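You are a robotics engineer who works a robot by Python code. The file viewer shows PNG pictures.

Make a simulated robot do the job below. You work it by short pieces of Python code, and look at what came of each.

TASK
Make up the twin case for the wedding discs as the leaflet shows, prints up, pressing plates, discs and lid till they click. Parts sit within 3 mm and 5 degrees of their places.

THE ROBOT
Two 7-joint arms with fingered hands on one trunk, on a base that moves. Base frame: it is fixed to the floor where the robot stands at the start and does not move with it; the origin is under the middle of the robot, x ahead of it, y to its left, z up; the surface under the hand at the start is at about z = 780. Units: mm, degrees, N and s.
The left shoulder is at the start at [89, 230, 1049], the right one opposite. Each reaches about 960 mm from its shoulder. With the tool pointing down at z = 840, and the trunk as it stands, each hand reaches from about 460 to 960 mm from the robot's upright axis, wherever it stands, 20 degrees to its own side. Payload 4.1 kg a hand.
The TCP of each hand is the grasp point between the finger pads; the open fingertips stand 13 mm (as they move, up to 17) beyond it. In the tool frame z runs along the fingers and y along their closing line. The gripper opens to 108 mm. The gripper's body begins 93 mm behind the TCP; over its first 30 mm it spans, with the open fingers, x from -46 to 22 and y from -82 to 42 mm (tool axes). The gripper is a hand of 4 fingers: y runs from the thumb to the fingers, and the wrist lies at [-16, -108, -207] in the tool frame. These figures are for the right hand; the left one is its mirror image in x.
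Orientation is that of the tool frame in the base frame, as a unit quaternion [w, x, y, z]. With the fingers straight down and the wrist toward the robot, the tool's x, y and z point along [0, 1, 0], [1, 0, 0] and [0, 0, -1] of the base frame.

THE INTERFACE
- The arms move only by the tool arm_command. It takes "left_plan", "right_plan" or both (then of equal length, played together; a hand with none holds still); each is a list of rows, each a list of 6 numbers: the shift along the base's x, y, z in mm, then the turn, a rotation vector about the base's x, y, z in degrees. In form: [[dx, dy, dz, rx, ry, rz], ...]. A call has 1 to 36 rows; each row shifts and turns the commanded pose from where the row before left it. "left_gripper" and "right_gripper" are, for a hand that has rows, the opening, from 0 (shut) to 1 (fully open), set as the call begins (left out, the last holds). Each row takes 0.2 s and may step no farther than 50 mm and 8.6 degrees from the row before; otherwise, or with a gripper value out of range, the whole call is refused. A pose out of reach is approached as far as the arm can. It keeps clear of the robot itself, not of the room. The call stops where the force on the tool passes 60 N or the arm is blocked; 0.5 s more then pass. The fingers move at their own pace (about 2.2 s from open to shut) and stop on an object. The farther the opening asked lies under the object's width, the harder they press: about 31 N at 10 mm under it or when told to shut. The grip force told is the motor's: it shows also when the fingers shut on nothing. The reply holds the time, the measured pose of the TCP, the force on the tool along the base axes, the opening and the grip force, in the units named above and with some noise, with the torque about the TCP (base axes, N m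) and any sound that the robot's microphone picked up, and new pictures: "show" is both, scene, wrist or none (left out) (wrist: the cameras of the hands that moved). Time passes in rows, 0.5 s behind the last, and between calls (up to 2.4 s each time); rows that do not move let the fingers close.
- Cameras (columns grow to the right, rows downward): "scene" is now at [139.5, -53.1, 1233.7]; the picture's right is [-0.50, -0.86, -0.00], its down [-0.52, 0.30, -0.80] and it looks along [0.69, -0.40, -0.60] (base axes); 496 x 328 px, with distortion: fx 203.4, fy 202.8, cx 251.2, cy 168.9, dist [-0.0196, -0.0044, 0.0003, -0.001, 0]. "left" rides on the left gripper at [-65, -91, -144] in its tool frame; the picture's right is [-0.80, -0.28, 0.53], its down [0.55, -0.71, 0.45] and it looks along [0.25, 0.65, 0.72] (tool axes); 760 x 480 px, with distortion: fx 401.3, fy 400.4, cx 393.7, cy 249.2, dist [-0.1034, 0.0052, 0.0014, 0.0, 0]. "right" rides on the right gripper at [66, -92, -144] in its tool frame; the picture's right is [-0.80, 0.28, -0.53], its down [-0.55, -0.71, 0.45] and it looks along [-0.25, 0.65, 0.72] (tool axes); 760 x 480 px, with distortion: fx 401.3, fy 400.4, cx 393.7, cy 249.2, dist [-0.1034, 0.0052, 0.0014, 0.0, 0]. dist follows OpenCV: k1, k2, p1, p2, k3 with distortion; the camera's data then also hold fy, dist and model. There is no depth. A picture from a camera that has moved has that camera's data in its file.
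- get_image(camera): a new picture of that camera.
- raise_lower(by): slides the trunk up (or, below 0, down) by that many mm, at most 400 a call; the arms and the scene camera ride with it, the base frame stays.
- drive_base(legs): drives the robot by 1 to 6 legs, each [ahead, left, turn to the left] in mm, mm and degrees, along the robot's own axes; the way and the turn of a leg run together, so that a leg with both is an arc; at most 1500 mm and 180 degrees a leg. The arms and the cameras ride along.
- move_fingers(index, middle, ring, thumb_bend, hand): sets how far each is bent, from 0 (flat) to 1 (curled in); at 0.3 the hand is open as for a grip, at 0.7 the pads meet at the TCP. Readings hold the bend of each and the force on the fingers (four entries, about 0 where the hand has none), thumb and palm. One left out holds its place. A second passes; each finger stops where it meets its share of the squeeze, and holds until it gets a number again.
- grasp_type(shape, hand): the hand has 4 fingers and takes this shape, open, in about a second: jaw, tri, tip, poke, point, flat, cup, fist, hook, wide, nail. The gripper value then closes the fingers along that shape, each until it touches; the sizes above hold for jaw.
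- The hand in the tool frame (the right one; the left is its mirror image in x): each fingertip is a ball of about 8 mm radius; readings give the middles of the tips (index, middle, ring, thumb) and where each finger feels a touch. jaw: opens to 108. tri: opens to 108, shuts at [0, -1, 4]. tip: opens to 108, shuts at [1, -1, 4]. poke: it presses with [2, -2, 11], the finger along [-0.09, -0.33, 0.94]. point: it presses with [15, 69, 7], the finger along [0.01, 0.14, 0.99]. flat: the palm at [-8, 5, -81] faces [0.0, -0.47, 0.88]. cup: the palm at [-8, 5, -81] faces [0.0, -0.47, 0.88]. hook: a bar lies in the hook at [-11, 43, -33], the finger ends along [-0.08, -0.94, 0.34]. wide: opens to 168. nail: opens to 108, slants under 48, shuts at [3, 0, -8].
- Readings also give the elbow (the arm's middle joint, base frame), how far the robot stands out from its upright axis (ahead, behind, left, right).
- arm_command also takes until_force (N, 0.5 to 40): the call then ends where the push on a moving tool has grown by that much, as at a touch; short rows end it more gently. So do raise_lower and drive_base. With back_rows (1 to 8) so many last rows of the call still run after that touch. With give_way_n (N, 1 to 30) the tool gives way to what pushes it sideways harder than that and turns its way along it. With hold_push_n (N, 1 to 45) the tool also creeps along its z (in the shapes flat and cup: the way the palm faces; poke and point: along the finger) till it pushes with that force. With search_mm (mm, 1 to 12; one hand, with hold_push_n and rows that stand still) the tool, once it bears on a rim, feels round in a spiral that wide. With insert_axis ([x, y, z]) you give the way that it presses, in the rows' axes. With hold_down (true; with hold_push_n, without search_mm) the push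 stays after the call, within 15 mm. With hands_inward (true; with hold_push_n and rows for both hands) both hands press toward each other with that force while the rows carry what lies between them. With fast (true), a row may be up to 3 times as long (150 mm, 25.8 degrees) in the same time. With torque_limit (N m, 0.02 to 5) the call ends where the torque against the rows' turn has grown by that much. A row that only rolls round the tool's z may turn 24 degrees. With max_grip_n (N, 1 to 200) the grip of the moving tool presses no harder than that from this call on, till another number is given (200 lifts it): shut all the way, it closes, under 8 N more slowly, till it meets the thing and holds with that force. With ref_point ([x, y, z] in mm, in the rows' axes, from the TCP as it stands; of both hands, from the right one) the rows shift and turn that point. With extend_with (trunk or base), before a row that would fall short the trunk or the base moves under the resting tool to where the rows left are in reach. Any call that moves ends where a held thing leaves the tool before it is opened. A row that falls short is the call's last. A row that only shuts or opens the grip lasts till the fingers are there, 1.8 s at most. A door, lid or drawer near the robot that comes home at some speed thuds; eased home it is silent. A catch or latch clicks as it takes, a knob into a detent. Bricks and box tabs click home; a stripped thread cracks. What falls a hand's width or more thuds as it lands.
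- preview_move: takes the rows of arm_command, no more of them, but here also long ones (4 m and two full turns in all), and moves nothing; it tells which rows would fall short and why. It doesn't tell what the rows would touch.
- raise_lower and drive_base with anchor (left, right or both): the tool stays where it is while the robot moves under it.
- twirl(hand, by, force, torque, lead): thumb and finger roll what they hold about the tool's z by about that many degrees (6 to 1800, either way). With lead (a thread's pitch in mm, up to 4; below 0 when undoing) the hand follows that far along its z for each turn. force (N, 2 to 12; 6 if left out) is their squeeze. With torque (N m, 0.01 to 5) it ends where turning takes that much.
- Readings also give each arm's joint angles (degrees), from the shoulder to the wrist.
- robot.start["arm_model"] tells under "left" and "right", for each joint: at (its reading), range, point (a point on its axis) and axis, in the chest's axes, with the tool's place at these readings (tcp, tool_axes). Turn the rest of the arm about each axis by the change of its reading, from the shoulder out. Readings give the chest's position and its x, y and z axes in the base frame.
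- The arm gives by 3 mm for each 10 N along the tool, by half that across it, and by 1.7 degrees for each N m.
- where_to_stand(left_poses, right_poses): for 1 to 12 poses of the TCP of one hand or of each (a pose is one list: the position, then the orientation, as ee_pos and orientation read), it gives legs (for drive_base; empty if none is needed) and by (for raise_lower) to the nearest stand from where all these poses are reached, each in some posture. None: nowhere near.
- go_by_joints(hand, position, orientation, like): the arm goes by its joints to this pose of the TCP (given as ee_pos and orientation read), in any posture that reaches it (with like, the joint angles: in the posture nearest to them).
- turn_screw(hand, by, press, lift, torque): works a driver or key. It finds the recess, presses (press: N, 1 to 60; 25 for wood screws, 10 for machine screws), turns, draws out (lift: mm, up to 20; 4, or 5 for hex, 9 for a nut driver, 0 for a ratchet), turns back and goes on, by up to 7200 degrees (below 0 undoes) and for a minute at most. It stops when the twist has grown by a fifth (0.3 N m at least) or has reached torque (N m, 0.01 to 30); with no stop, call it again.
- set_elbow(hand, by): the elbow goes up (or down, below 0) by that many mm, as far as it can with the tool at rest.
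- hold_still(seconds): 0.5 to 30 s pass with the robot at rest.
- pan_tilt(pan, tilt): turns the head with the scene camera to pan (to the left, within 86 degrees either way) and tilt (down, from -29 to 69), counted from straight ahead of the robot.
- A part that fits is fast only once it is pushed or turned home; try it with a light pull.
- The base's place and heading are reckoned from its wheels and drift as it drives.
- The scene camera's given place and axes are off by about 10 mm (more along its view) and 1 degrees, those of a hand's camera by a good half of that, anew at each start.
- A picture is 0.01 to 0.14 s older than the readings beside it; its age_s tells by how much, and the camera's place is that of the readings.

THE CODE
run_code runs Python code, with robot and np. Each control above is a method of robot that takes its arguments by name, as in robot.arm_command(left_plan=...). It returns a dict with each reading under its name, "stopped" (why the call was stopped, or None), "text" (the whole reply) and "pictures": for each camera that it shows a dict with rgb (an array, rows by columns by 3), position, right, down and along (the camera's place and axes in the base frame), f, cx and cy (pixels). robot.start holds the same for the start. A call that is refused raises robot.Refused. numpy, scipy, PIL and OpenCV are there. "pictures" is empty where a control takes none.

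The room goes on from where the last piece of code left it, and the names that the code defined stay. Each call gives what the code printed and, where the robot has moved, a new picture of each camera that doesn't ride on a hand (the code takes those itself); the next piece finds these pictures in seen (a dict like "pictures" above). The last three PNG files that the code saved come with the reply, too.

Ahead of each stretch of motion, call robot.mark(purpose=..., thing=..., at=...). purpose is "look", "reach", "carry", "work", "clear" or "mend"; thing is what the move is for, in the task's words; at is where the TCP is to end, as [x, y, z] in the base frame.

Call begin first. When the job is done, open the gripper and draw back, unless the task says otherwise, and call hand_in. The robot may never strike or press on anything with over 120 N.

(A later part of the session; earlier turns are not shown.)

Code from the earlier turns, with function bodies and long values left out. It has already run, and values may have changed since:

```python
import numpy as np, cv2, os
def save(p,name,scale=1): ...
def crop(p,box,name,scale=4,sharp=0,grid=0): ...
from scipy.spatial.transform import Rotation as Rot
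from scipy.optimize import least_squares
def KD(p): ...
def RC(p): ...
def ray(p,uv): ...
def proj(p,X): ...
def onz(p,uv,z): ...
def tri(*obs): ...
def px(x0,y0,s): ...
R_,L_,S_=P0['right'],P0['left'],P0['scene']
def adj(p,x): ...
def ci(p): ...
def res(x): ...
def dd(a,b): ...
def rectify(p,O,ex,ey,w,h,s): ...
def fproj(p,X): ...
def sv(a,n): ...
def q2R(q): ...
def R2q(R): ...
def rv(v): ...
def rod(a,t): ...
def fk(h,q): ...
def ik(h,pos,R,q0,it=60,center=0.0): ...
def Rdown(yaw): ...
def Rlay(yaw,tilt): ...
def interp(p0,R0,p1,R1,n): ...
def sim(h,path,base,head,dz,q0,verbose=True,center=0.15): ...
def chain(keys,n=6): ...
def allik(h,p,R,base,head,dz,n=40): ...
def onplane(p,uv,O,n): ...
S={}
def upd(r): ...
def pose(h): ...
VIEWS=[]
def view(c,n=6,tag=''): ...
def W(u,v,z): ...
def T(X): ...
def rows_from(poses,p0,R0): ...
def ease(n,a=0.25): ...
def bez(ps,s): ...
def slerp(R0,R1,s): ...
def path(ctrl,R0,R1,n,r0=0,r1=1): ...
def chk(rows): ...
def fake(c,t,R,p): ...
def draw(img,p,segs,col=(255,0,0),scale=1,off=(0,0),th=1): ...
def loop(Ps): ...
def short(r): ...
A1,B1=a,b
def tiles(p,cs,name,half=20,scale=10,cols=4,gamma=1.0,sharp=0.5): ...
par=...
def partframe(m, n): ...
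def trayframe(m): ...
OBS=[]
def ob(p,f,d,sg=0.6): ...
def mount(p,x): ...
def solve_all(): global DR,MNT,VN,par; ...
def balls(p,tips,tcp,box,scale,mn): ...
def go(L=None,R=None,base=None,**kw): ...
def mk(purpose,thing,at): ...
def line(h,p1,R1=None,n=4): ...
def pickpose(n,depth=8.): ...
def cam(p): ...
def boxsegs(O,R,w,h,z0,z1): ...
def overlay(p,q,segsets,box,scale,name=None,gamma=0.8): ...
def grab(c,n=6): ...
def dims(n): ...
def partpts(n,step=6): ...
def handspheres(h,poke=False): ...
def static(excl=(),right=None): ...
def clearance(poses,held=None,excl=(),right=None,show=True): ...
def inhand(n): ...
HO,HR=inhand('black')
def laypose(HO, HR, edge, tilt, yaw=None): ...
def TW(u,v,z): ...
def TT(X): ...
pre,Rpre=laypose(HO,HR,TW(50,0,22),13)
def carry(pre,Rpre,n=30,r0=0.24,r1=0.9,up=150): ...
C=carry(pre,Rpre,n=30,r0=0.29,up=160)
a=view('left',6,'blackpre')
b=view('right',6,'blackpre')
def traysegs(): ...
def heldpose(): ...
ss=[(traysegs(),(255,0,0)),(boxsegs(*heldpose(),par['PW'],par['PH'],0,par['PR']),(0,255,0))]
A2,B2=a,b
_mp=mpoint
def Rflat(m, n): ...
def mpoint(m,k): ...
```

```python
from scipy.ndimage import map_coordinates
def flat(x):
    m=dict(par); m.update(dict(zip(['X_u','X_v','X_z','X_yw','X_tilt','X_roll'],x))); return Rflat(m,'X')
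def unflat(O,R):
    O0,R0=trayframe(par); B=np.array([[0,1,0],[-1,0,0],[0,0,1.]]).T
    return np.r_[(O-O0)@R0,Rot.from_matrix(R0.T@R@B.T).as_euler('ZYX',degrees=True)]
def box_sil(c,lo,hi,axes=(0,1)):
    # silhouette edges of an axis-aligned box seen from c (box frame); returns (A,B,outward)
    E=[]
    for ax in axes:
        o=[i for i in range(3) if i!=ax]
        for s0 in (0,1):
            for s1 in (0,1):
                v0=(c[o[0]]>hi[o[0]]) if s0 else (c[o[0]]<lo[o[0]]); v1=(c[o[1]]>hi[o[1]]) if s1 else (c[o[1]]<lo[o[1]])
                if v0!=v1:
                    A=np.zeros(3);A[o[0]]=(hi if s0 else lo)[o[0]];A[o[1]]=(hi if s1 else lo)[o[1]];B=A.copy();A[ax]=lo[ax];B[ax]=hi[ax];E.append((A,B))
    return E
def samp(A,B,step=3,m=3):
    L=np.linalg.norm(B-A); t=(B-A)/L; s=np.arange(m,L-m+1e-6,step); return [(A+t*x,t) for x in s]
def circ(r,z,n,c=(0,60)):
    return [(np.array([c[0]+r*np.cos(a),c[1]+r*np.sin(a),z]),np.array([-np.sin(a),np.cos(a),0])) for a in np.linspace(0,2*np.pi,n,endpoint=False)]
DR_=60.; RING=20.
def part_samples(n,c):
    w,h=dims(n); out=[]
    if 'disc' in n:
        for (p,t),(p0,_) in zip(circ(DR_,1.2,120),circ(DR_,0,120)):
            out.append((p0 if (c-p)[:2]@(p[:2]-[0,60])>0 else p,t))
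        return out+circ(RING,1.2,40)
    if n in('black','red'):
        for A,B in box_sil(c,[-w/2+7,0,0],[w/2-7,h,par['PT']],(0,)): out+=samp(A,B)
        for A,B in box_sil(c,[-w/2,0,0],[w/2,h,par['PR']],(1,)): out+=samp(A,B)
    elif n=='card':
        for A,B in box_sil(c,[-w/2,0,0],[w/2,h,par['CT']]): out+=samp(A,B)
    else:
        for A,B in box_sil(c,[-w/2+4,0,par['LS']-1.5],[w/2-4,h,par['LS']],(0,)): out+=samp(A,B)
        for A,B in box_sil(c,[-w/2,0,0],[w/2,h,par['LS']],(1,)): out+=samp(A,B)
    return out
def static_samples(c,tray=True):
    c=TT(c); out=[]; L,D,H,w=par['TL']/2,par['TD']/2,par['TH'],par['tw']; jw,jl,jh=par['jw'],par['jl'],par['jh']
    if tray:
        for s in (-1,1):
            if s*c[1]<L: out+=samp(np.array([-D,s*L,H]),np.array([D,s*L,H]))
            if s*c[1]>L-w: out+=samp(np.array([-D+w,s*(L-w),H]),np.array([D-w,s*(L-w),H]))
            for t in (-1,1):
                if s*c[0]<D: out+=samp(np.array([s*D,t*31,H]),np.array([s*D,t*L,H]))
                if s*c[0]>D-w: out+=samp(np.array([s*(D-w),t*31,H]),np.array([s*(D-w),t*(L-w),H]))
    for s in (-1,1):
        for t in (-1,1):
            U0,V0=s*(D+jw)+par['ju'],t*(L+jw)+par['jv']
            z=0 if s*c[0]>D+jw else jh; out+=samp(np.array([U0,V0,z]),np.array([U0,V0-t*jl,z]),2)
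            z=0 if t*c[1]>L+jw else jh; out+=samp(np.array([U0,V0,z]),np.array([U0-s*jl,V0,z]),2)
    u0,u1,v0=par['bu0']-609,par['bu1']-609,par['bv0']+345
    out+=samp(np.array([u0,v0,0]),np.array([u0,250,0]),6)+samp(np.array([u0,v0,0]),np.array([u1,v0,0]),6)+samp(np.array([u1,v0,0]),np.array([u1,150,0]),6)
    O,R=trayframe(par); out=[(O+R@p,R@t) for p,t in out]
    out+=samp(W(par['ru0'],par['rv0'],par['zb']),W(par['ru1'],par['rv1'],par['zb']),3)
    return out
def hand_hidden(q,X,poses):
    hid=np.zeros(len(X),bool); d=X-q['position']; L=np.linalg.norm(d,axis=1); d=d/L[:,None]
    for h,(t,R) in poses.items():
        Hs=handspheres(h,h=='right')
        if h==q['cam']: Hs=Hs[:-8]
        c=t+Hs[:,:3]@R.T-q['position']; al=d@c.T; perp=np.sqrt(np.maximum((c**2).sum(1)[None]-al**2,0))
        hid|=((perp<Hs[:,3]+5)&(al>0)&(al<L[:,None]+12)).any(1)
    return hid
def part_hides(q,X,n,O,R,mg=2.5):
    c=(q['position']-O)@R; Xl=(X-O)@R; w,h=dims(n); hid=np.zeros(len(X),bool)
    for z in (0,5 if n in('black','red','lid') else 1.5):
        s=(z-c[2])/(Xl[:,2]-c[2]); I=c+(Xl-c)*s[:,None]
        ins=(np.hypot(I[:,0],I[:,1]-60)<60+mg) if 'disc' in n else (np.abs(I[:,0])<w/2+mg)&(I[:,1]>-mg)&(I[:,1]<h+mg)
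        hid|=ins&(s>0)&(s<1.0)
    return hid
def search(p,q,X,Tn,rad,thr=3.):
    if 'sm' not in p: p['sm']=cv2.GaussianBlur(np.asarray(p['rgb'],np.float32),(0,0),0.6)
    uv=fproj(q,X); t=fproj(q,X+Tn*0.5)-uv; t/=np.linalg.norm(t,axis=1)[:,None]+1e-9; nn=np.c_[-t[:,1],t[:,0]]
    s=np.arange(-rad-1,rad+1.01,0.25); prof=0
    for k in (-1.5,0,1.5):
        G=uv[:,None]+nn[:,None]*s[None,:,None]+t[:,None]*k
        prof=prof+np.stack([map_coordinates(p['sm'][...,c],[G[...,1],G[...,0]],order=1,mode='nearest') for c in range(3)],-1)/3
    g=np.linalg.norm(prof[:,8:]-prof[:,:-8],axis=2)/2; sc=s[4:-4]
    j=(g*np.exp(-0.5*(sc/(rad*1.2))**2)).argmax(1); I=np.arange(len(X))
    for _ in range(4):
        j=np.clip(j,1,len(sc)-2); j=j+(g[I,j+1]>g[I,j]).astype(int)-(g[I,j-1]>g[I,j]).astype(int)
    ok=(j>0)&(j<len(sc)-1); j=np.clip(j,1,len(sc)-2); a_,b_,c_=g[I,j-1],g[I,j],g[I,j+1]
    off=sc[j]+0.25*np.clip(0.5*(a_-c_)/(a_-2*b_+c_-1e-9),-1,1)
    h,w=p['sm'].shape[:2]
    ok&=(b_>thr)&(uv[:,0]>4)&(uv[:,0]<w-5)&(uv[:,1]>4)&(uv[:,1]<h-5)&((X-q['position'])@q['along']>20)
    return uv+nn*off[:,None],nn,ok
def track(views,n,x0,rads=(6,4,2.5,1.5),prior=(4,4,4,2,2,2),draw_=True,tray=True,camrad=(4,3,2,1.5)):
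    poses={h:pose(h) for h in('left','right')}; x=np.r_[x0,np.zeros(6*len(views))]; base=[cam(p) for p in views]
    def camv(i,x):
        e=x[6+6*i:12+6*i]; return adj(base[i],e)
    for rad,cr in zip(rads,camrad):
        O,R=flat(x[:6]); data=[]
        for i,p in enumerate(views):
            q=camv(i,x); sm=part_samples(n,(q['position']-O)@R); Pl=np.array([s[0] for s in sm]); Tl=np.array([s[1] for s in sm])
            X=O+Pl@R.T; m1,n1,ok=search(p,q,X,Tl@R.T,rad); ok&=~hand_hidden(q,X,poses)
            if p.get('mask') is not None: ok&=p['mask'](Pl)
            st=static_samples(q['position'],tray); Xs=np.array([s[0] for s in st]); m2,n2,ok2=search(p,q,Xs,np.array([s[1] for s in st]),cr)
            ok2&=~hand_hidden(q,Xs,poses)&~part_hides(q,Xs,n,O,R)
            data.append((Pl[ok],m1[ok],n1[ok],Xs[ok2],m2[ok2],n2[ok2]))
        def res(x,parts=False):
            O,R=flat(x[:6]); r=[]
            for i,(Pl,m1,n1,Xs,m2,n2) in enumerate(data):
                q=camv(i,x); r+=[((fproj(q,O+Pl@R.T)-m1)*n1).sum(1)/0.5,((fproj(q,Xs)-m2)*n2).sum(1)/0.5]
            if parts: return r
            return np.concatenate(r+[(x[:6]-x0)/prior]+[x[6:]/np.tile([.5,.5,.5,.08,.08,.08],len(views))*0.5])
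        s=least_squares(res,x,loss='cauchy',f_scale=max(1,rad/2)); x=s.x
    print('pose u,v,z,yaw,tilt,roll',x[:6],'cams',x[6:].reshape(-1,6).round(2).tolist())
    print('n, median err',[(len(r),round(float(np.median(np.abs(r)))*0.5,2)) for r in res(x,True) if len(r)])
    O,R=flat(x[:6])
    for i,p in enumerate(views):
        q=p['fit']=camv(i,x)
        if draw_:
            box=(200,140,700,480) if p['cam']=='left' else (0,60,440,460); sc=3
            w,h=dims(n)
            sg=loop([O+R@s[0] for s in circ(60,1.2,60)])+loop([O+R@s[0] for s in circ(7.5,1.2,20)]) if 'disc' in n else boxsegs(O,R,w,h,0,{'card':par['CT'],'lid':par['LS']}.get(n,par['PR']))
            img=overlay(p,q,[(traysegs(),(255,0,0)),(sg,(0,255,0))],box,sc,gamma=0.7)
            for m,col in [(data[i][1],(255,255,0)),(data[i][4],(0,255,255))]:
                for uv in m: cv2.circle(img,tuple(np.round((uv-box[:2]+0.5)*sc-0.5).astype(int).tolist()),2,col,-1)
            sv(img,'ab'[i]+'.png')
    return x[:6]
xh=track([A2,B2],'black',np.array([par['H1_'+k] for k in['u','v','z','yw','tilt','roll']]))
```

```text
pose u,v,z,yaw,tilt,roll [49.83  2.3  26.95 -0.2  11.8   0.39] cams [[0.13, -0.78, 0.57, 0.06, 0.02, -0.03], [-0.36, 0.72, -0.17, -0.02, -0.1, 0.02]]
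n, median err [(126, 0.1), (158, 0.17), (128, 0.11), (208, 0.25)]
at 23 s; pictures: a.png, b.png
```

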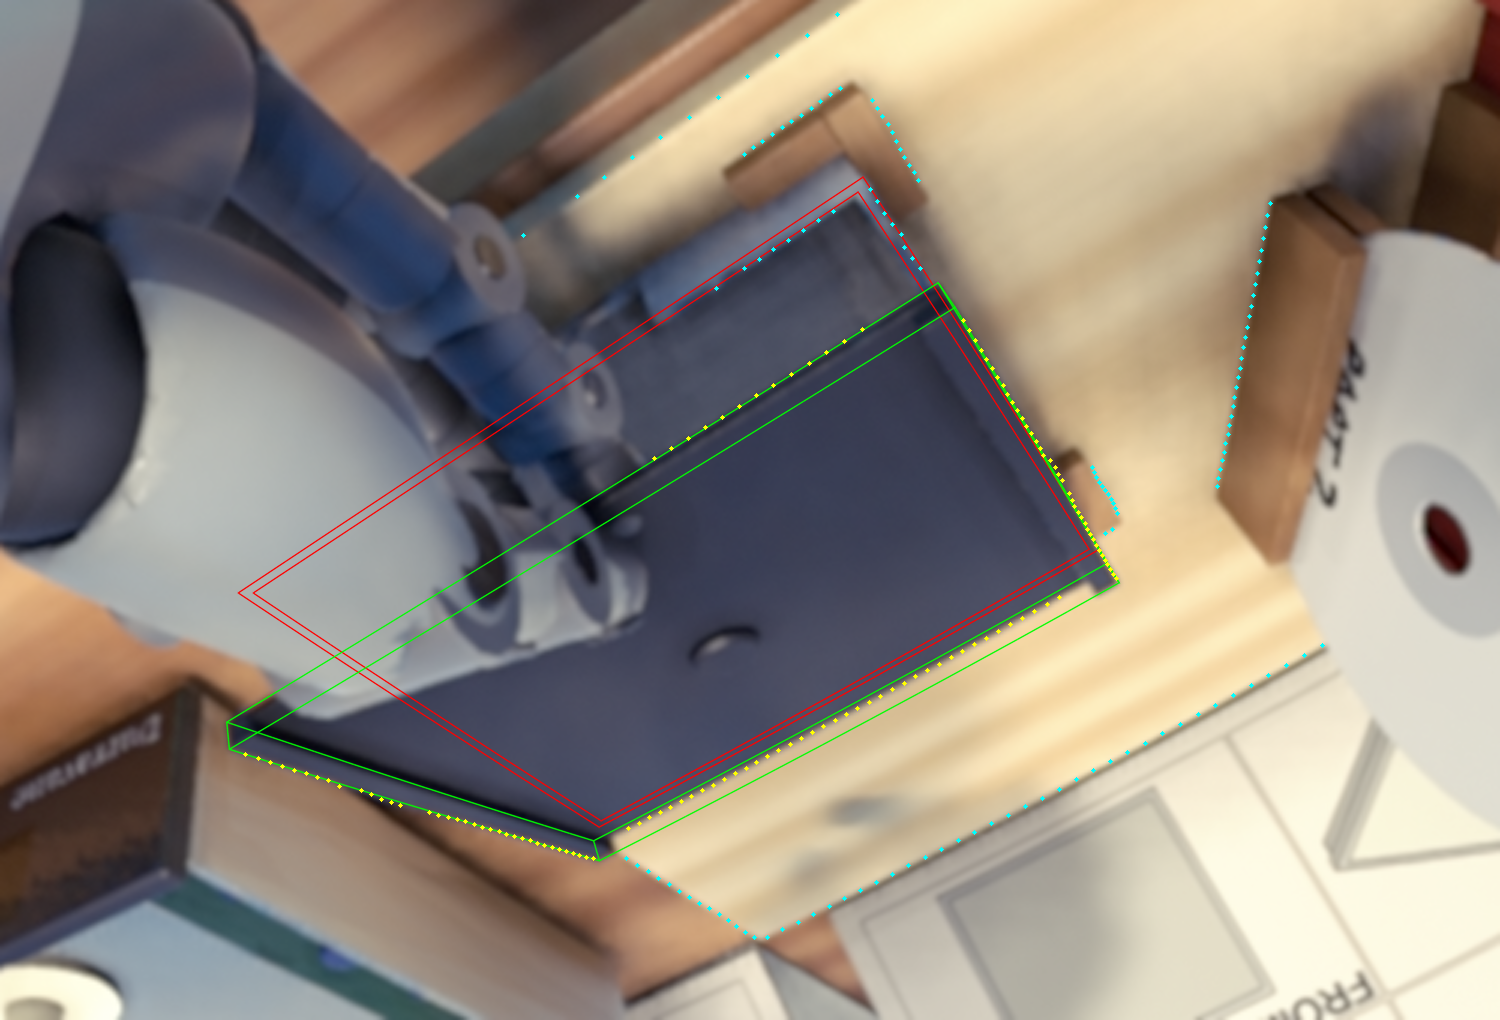

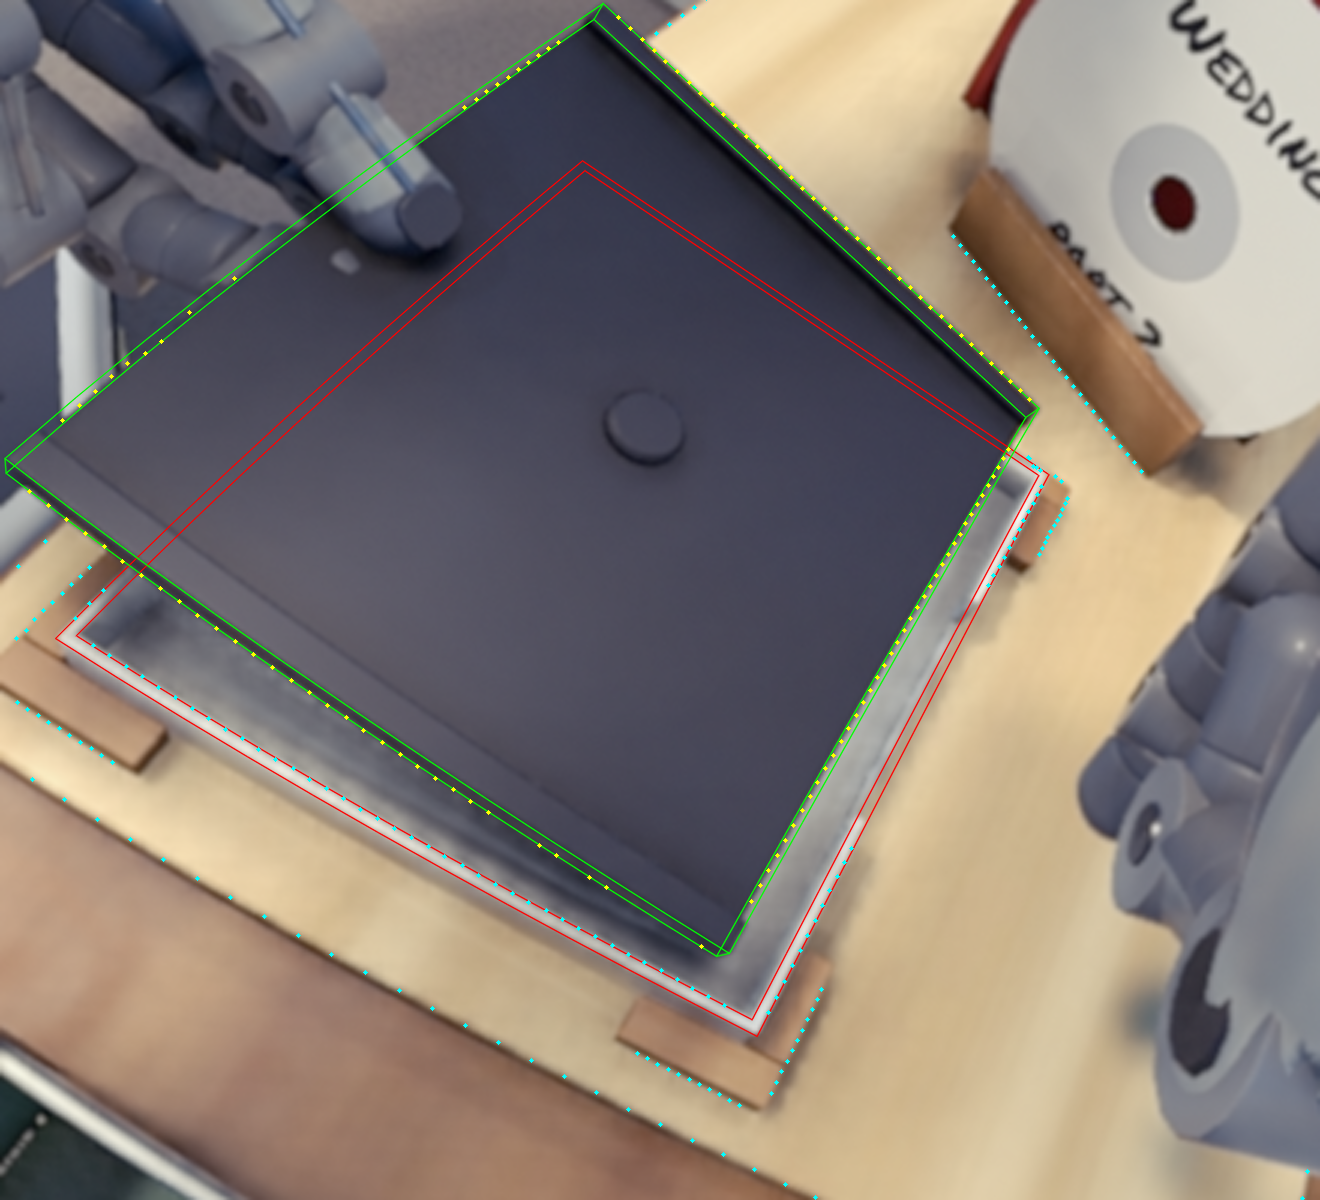

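```python
def sethold(x):
    global HO,HR
    t,R=pose('left'); O,Rp=flat(x); HO,HR=R.T@(O-t),R.T@Rp
def tcpfor(x):
    O,Rp=flat(x); R=Rp@HR.T; return O-R@HO,R
def look(n,x0=None,k=4,**kw):
    a=view('left',k,n); b=view('right',k,n)
    x=track([a,b],n,unflat(*heldpose()) if x0 is None else x0,**kw); return x
sethold(xh); print(HO,HR)
t,R=tcpfor([56,0,17,0,11.8,0]); mk('carry','black plate',t)
r=go(line('left',t,R,3)+[(t,R)]); print('pred',unflat(*heldpose()))
xh=look('black')
```

```text
[ -1.06  -1.32 115.68] [[-1.   -0.01  0.  ]
 [-0.    0.02 -1.  ]
 [ 0.01 -1.   -0.02]]
t 24.3 stopped: None
left uvz [ 552.99 -351.76  833.5 ] F [-0.3, 0.3, -0.5] M [-0.03, -0.01, 0.03] gap 0.0 15.2 [8.3, 6.4, 0.0, 0.0, 14.3, 0.0] q [94.6, 18.0, -96.1, 105.2, -130.5, 81.1, 116.7]
right uvz [ 694.83 -383.12  879.8 ] F [0.5, -0.2, 0.0] M [0.03, 0.01, 0.0] gap 0.2 0.1 [0.0, 0.0, 0.0, 0.0, 0.0, 0.0] q [62.7, 35.3, -40.1, 81.8, 90.7, -80.7, -40.0]
>> left joints allow a turn about the tool's z of: [90.0, -50.0]
left_touch [[-9.9, 1.1, 4.1], [10.4, 0.6, 4.1], None, [-1.1, -1.1, 2.8]]
pred [55.35 -1.19 15.78 -0.35 11.98  0.  ]
pose u,v,z,yaw,tilt,roll [55.9  -0.02 16.83 -0.23 11.93 -0.67] cams [[0.83, 2.01, 0.26, -0.11, 0.03, -0.18], [0.01, -0.21, -0.59, 0.17, 0.0, -0.0]]
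n, median err [(126, 0.27), (164, 0.19), (133, 0.16), (198, 0.15)]
at 24 s; pictures: scene, a.png, b.png
```

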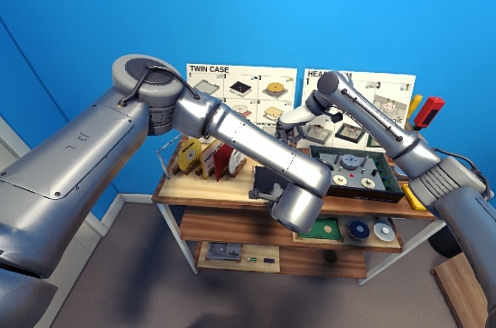

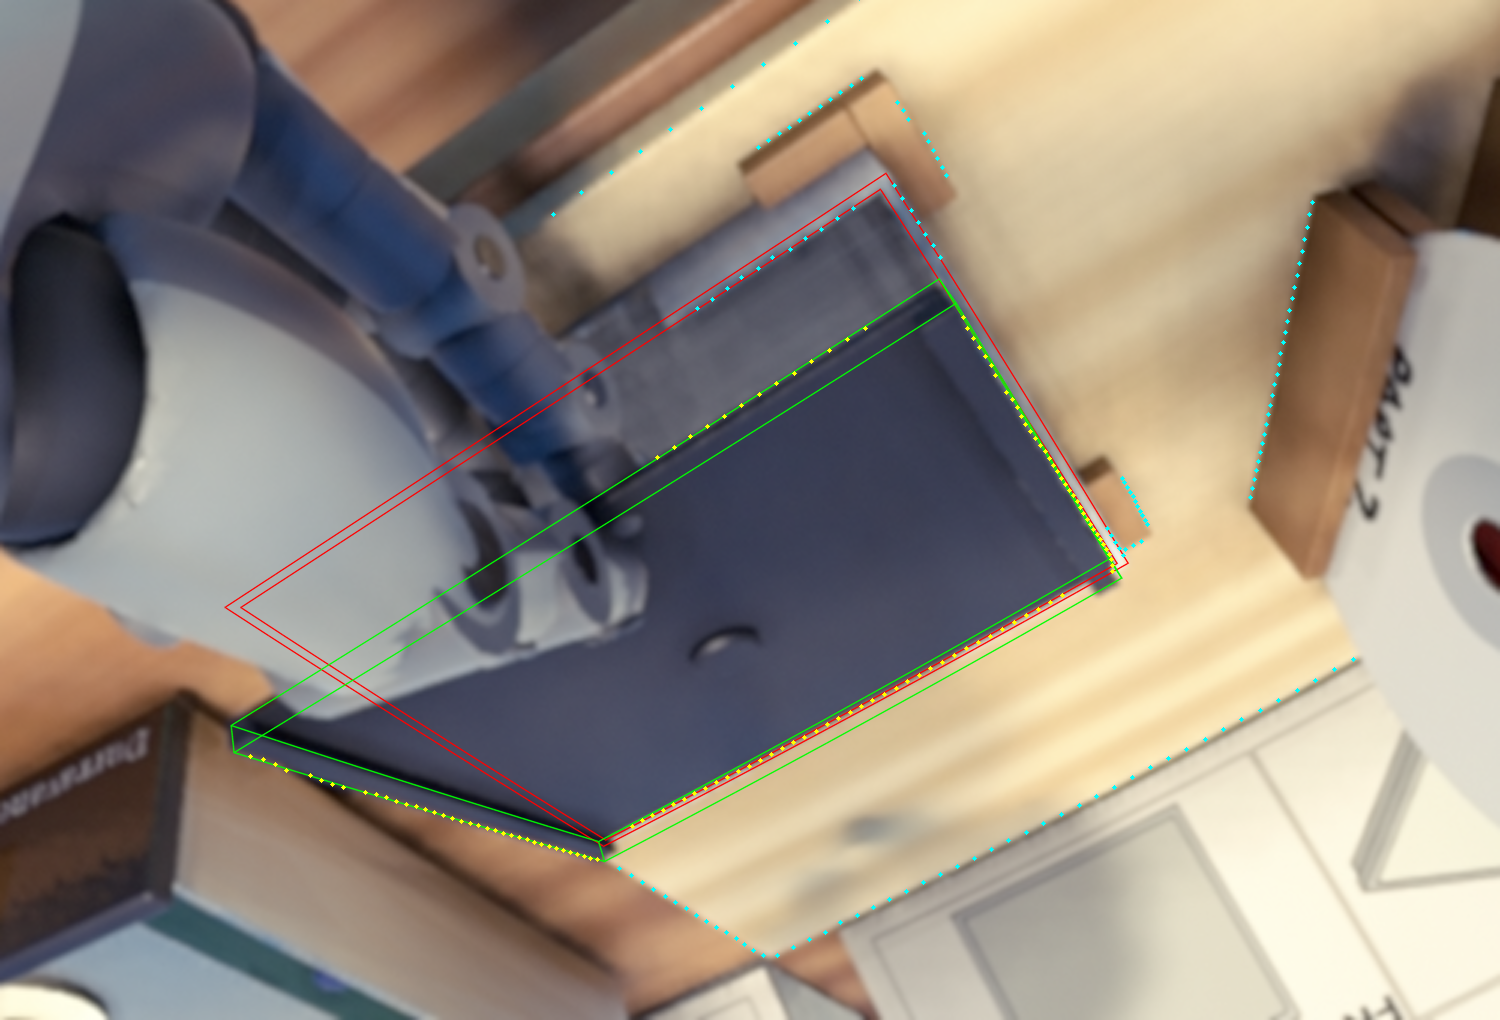

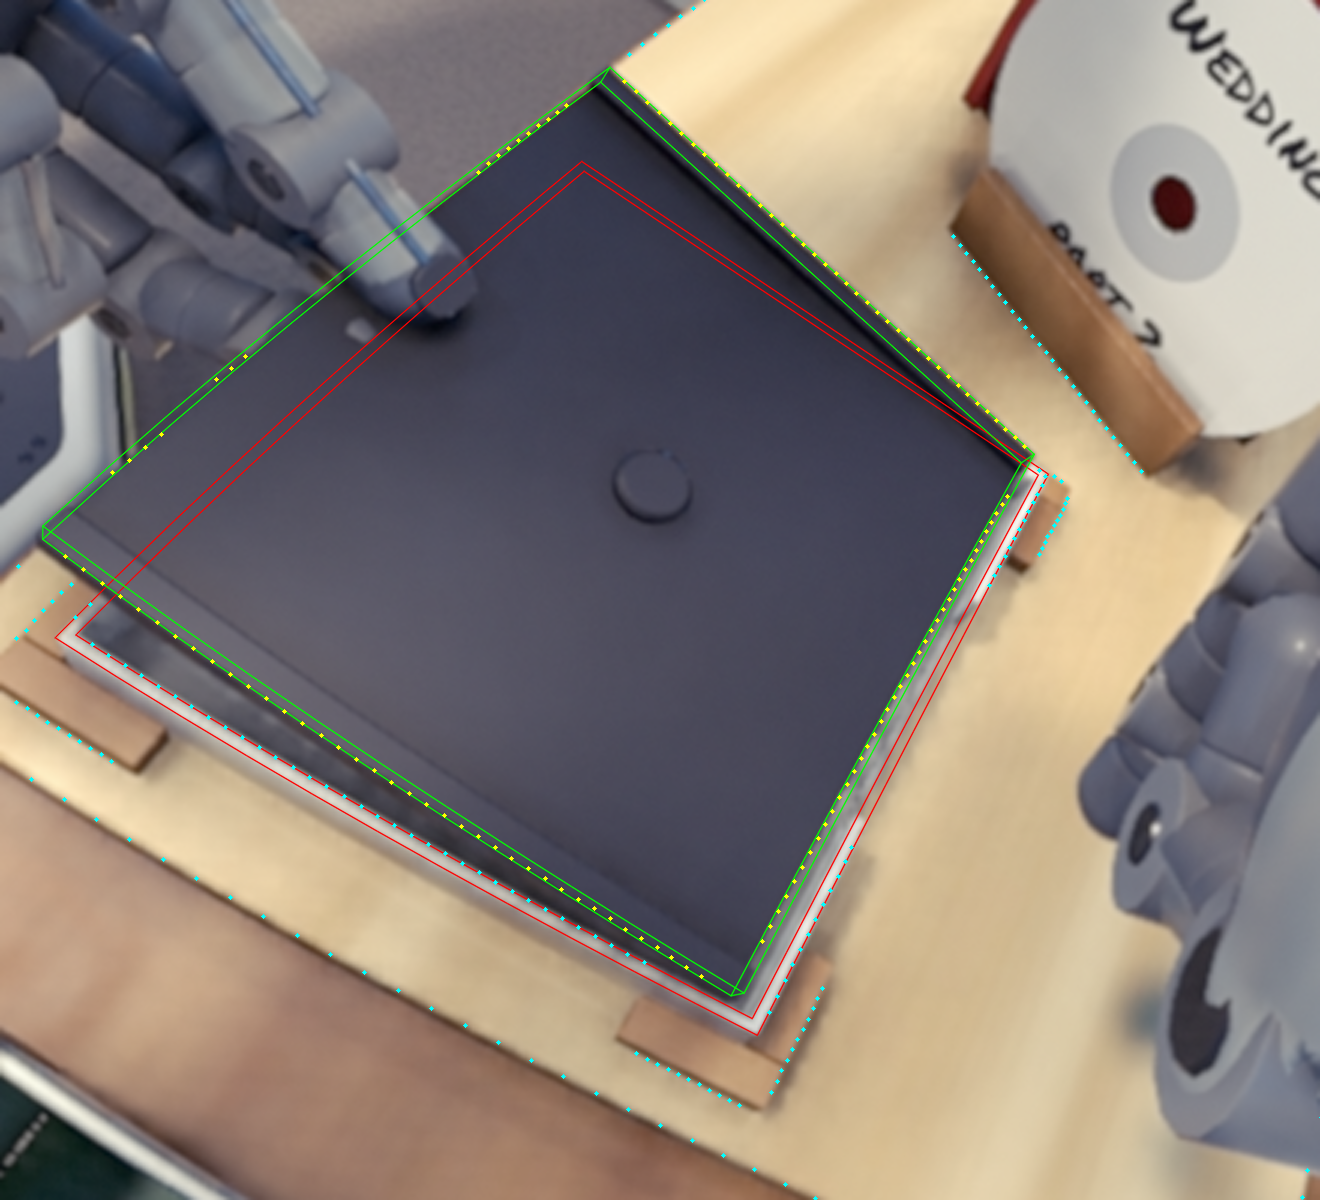

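```python
CE={'left':np.array([0.13,-0.78,0.57,0.06,0.02,-0.03]),'right':np.array([-0.36,0.72,-0.17,-0.02,-0.1,0.02])}
def track(views,n,x0,rads=(3,2,1.5),prior=(4,4,4,2,2,2),draw_=True,tray=True,camrad=None,keep=True,verbose=True):
    poses={h:pose(h) for h in('left','right')}; x=np.r_[x0,np.zeros(6*len(views))]; base=[cam(p) for p in views]
    for i,p in enumerate(views): x[6+6*i:12+6*i]=CE[p['cam']]
    xi=x.copy()
    def camv(i,x): return adj(base[i],x[6+6*i:12+6*i])
    for k,rad in enumerate(rads):
        cr=min(rad,2.5) if camrad is None else camrad[k]
        O,R=flat(x[:6]); data=[]
        for i,p in enumerate(views):
            q=camv(i,x); sm=part_samples(n,(q['position']-O)@R); Pl=np.array([s[0] for s in sm]); Tl=np.array([s[1] for s in sm])
            X=O+Pl@R.T; m1,n1,ok=search(p,q,X,Tl@R.T,rad); ok&=~hand_hidden(q,X,poses)
            Xt=TT(X); ct=TT(q['position']); s_=(par['TH']-ct[2])/(Xt[:,2]-ct[2]); I=ct+(Xt-ct)*s_[:,None]
            ok&=~((Xt[:,2]<par['TH'])&((np.abs(I[:,1])>par['TL']/2-par['tw']-0.8)|((np.abs(I[:,0])>par['TD']/2-par['tw']-0.8)&(np.abs(I[:,1])>27))))|(n=='lid')
            st=static_samples(q['position'],tray); Xs=np.array([s[0] for s in st]); m2,n2,ok2=search(p,q,Xs,np.array([s[1] for s in st]),cr)
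            ok2&=~hand_hidden(q,Xs,poses)&~(part_hides(q,Xs,n,O,R))
            data.append((Pl[ok],m1[ok],n1[ok],Xs[ok2],m2[ok2],n2[ok2]))
        def res(x,parts=False):
            O,R=flat(x[:6]); r=[]
            for i,(Pl,m1,n1,Xs,m2,n2) in enumerate(data):
                q=camv(i,x); r+=[((fproj(q,O+Pl@R.T)-m1)*n1).sum(1)/0.5,((fproj(q,Xs)-m2)*n2).sum(1)/0.5]
            if parts: return r
            return np.concatenate(r)
        def res2(x):
            r=res(x); f=max(1,rad/2); r=np.sign(r)*f*np.sqrt(np.log1p((r/f)**2))
            return np.r_[r*0.5,(x[:6]-x0)/prior,(x[6:]-xi[6:])/np.tile([.5,.5,.5,.1,.1,.1],len(views))]
        s=least_squares(res2,x); x=s.x
    if verbose:
        print('pose u,v,z,yaw,tilt,roll',x[:6],'cams',x[6:].reshape(-1,6).round(2).tolist())
        print('n, median err, inliers',[(len(r),round(float(np.median(np.abs(r)))*0.5,2),int((np.abs(r)<1).sum())) for r in res(x,True) if len(r)])
    O,R=flat(x[:6])
    for i,p in enumerate(views):
        q=p['fit']=camv(i,x)
        if keep: CE[p['cam']]=x[6+6*i:12+6*i].copy()
        if draw_:
            box=(200,140,700,480) if p['cam']=='left' else (0,60,440,460); sc=3
            w,h=dims(n)
            sg=loop([O+R@s[0] for s in circ(60,1.2,60)])+loop([O+R@s[0] for s in circ(7.5,1.2,20)]) if 'disc' in n else boxsegs(O,R,w,h,0,{'card':par['CT'],'lid':par['LS']}.get(n,par['PR']))
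            img=overlay(p,q,[(traysegs(),(255,0,0)),(sg,(0,255,0))],box,sc,gamma=0.7)
            for m,col in [(data[i][1],(255,255,0)),(data[i][4],(0,255,255))]:
                for uv in m: cv2.circle(img,tuple(np.round((uv-box[:2]+0.5)*sc-0.5).astype(int).tolist()),2,col,-1)
            sv(img,'ab'[i]+'.png')
    return x[:6]
xh=track(VIEWS[-2:],'black',unflat(*heldpose()))
```

```text
pose u,v,z,yaw,tilt,roll [55.75 -1.17 16.91 -0.22 11.91  0.01] cams [[0.35, 0.28, 0.62, 0.14, -0.0, 0.03], [-0.46, 0.53, -0.25, -0.01, -0.11, 0.04]]
n, median err, inliers [(120, 0.12, 103), (183, 0.22, 150), (130, 0.13, 116), (188, 0.22, 172)]
at 24 s; pictures: a.png, b.png
```

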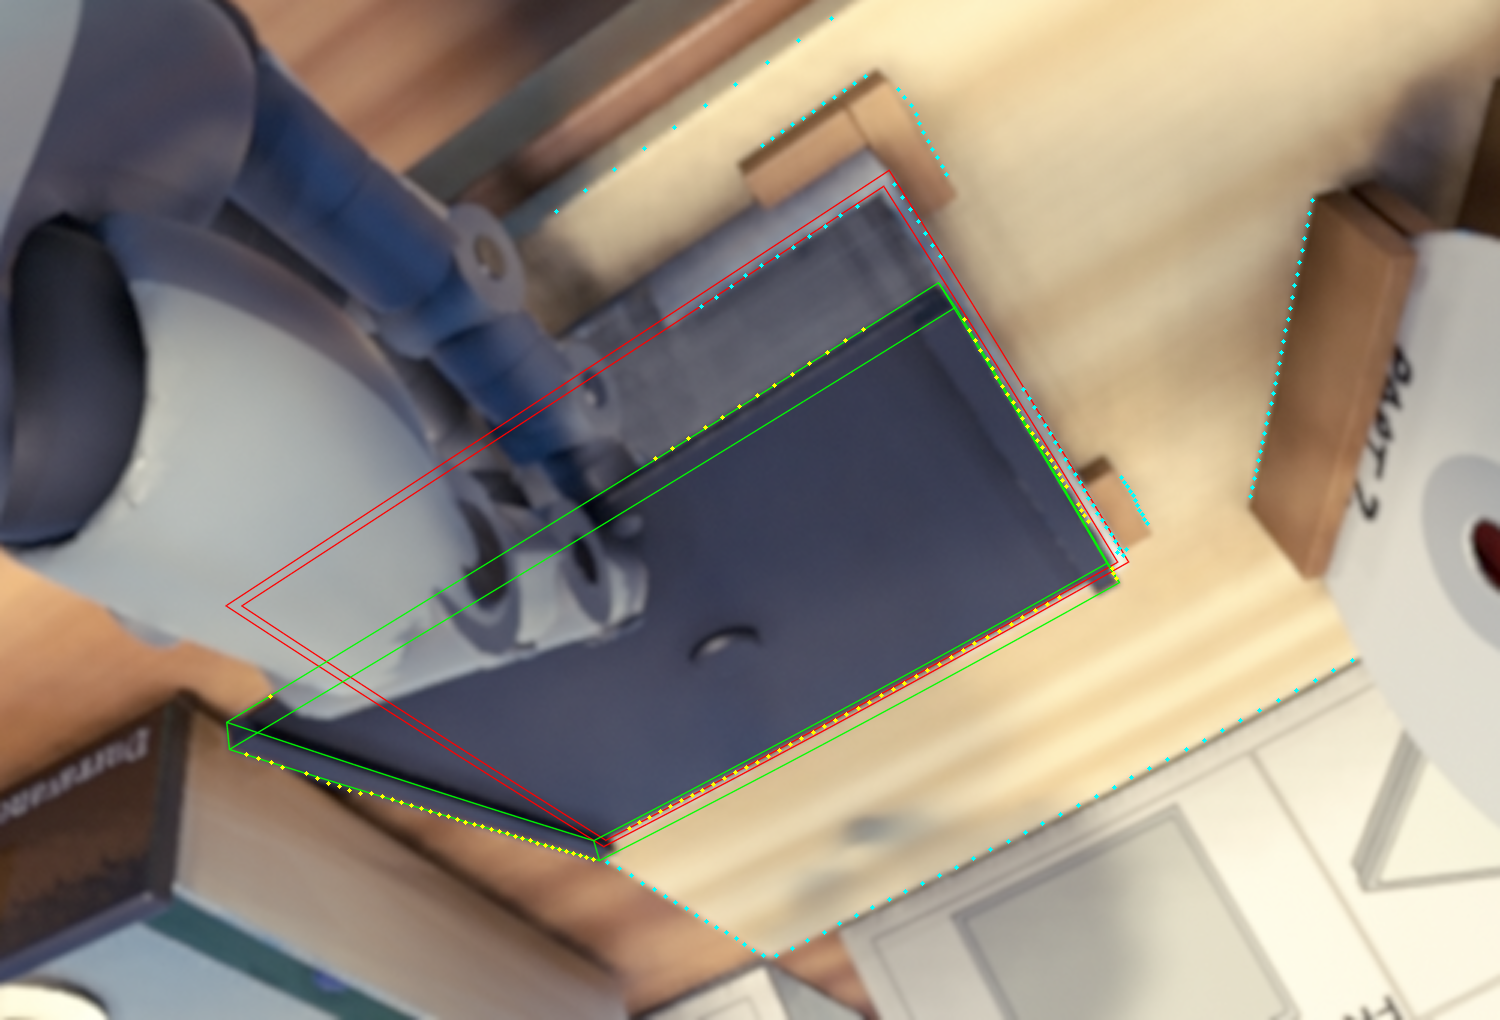

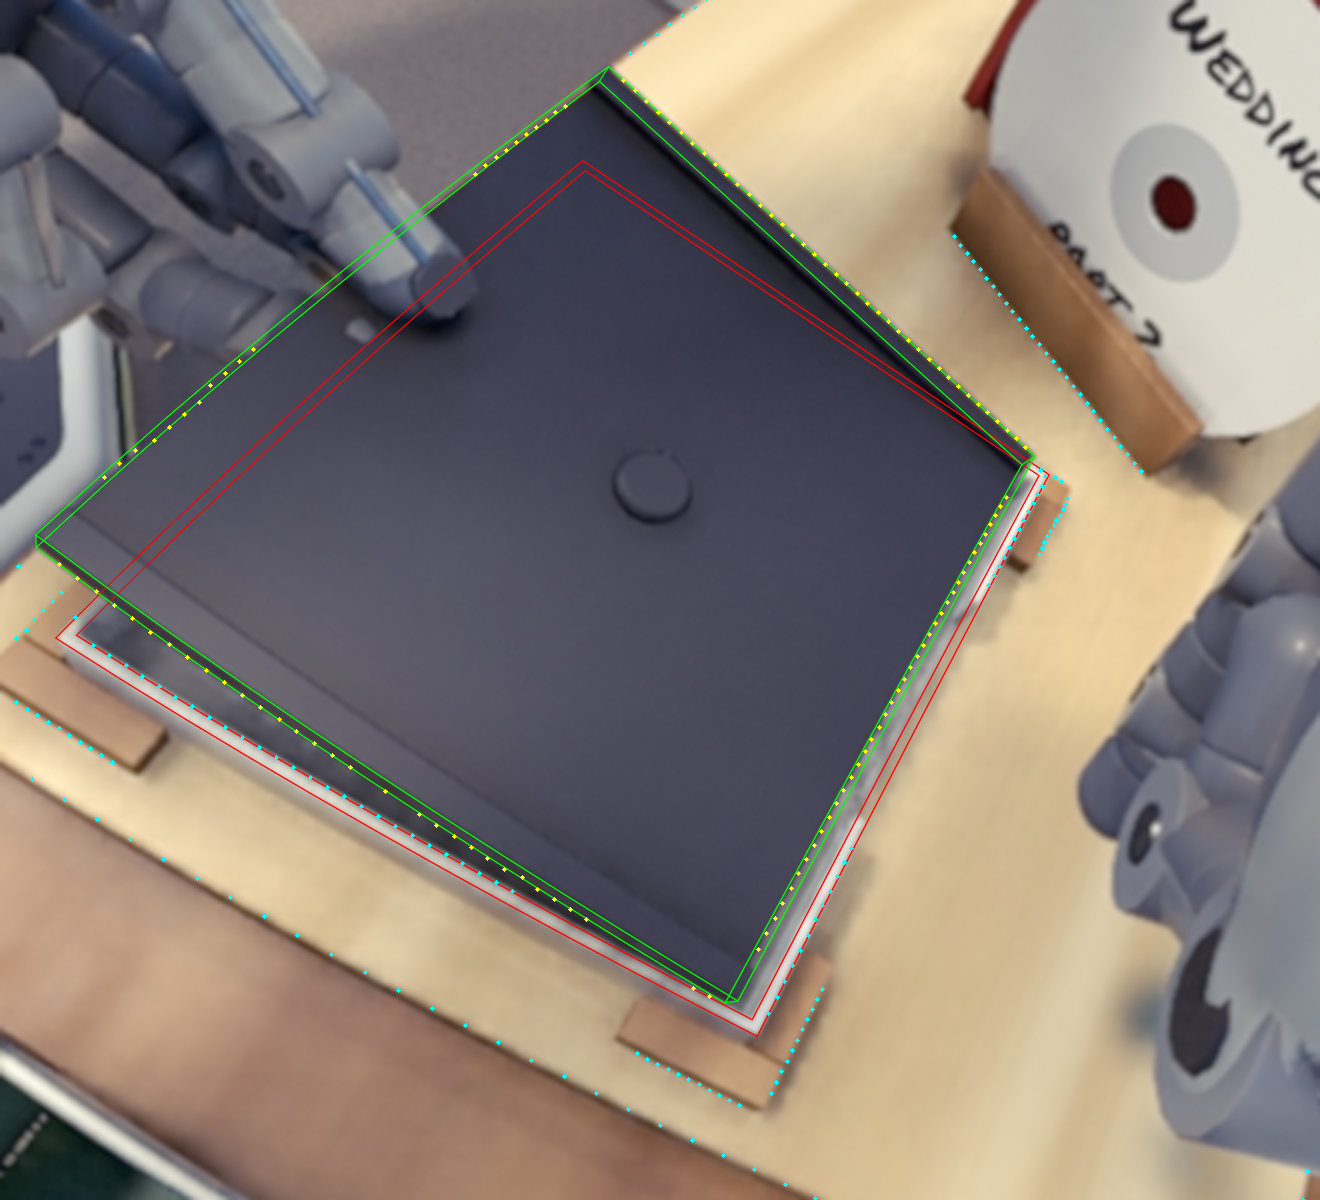

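```python
sethold(xh)
seq=[[56,0,16.5,0,11.9,0],[56,0,15.5,0,11.9,0],[56,0,13.5,0,11.9,0],[56.3,0,10,0,11.9,0],[57,0,6,0,11.9,0],[57.5,0,4,0,11.9,0]]
L=[tcpfor(x) for x in seq]; mk('carry','black plate',L[-1][0])
r=go(L,until_force=5); print('pred',unflat(*heldpose()))
xh=look('black')
```

```text
t 26.1 stopped: stopped in row 6 (left hand): the force on the tool changed by as much as was asked; the commanded pose now lies on the row's line, as far along as the tool got
left uvz [ 553.14 -350.79  824.2 ] F [0.0, 2.4, 2.9] M [0.05, 0.07, -0.06] gap 0.0 15.4 [8.8, 9.1, 0.0, 0.1, 14.8, 0.1] q [93.7, 17.7, -96.5, 104.7, -131.3, 80.8, 116.6]
right uvz [ 694.73 -382.73  879.8 ] F [-0.1, 0.0, -0.2] M [0.01, 0.01, -0.03] gap 0.2 0.0 [0.1, 0.0, 0.0, 0.0, 0.1, 0.1] q [62.7, 35.3, -40.1, 81.8, 90.7, -80.7, -40.0]
>> left joints allow a turn about the tool's z of: [90.0, -50.0]
>> stopped in row 6 (left hand): the force on the tool changed by as much as was asked; the commanded pose now lies on the row's line, as far along as the tool got
left_touch [[-10.5, 1.3, 4.3], [9.9, 0.2, 3.2], None, [-1.1, -0.9, 3.8]]
pred [55.91 -0.2   7.61 -0.22 11.91  0.01]
pose u,v,z,yaw,tilt,roll [55.29 -0.48  6.54 -0.27 13.16 -1.79] cams [[-0.78, 0.65, 0.66, 0.04, -0.08, 0.05], [-0.37, 0.67, -0.12, 0.02, -0.11, 0.04]]
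n, median err, inliers [(131, 0.15, 121), (192, 0.32, 124), (120, 0.12, 113), (212, 0.18, 190)]
at 27 s; pictures: scene, a.png, b.png
```

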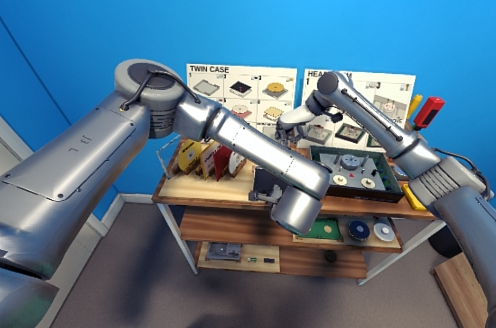

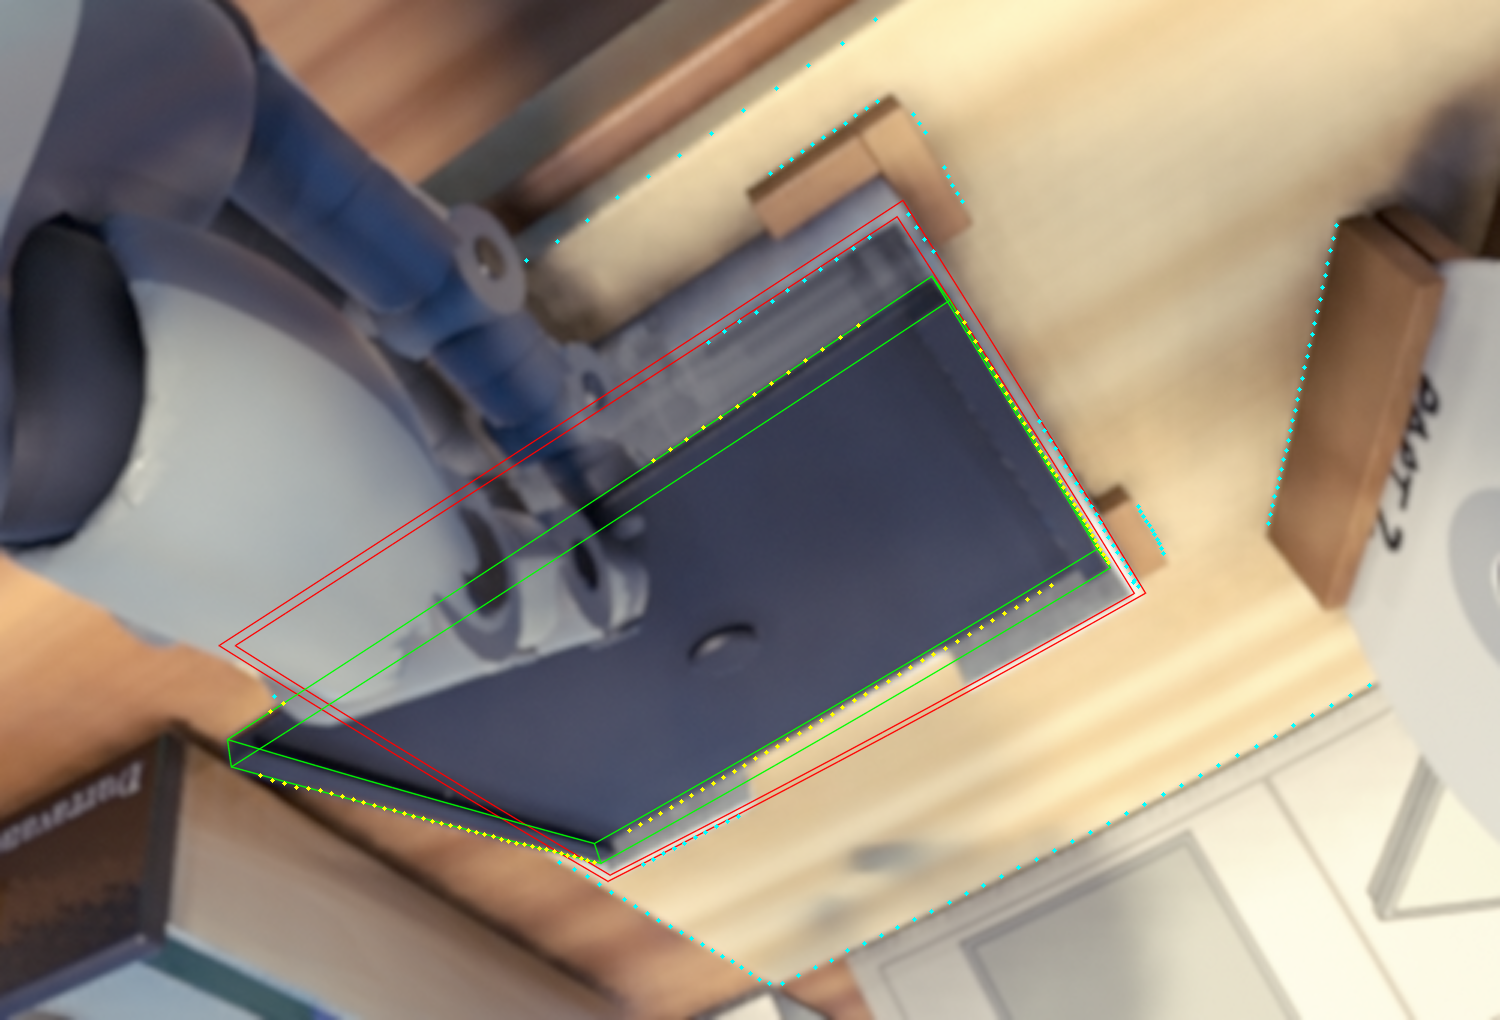

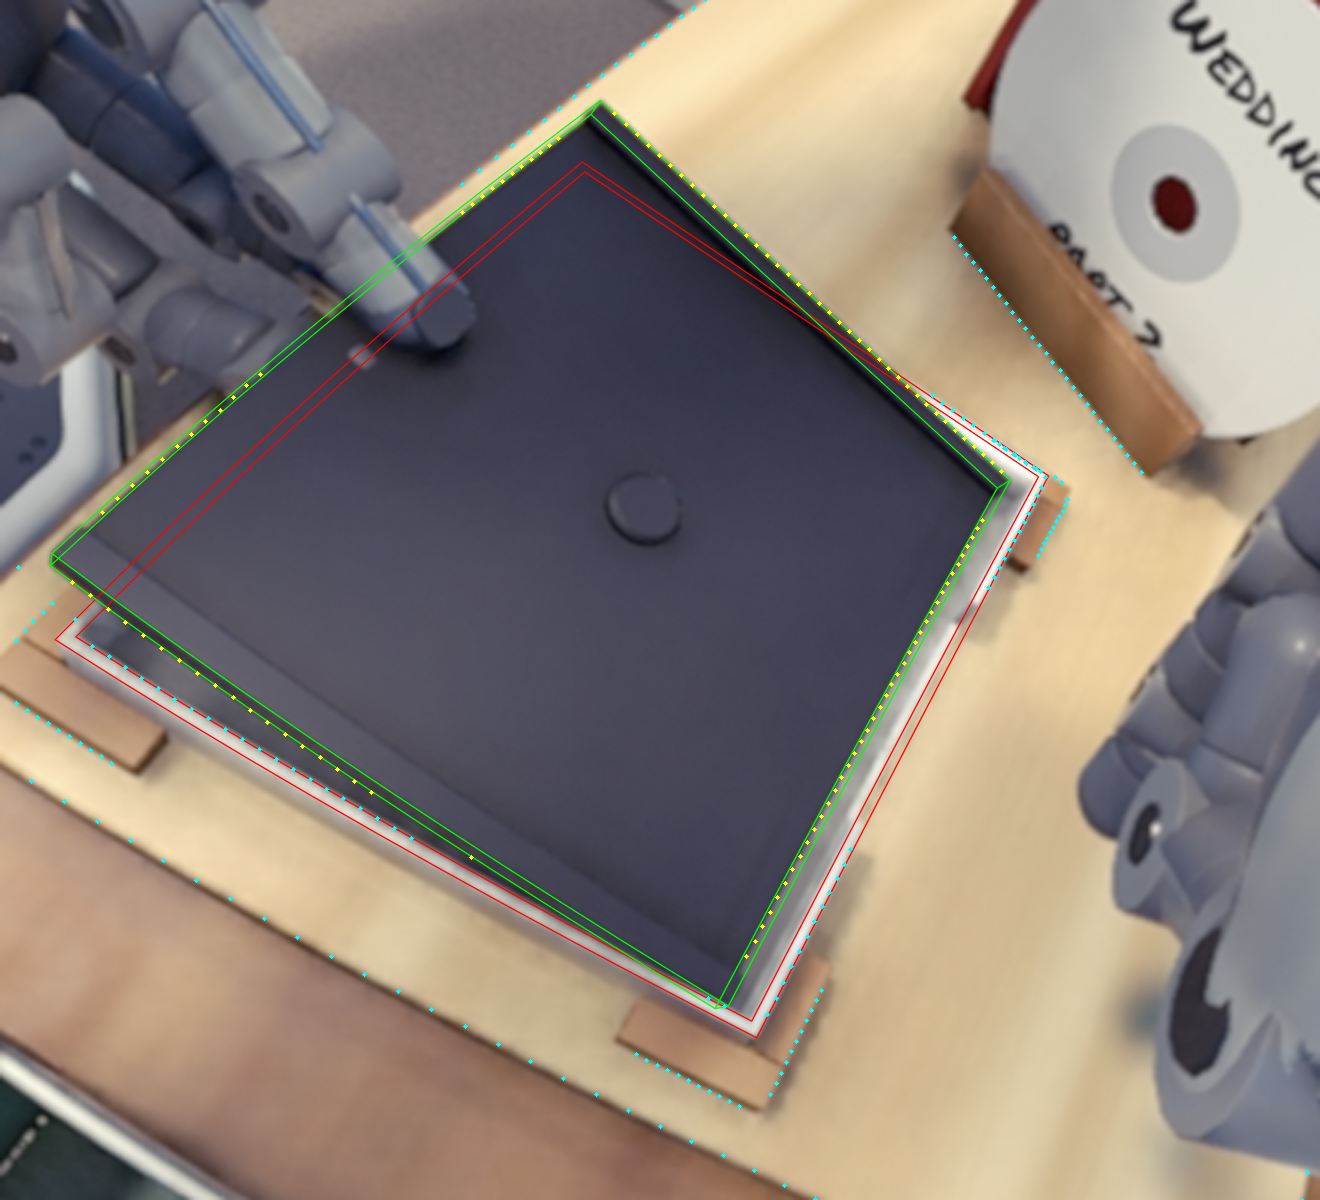

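```python
a,b=VIEWS[-2:]
t,R=pose('left'); q=a['fit']; f=px(200,140,3)
for nm,uv,xx in [('PIP',(487,258),-19),('DIP',(592,388),-18),('thMP',(487,570),-12),('thIP',(585,563),-9)]:
    X=onplane(q,f(*uv),t+R[:,0]*xx,R[:,0]); print(nm,R.T@(X-t),TT(X))
print(TT(t),S['left_fingertips'],S['left_bend'])
i1=overlay(a,a['fit'],[],(260,130,460,330),4,gamma=0.6); i2=overlay(b,b['fit'],[],(0,20,200,220),4,gamma=0.6); sv(np.hstack([i1,i2]),'a.png')
s=view('scene',8); crop(s,(230,130,340,240),'b.png',8,1,10)
```

```text
PIP [-19.    26.52 -33.4 ] [-96.06  16.89  13.85]
DIP [-18.    15.41  -8.33] [-69.1   16.04  18.87]
thMP [-12.   -29.05 -46.34] [-95.77   9.9   70.91]
thIP [ -9.   -13.77 -12.58] [-66.44   7.06  48.25]
[-57.34  -1.9   31.94] [[-9.9, 6.2, 3.6], [9.8, 6.1, 4.0], [27.2, -3.7, -71.4], [-1.3, -6.7, 3.2]] [0.7, 0.71, 1.0, 0.7]
at 27 s; pictures: a.png, b.png
```

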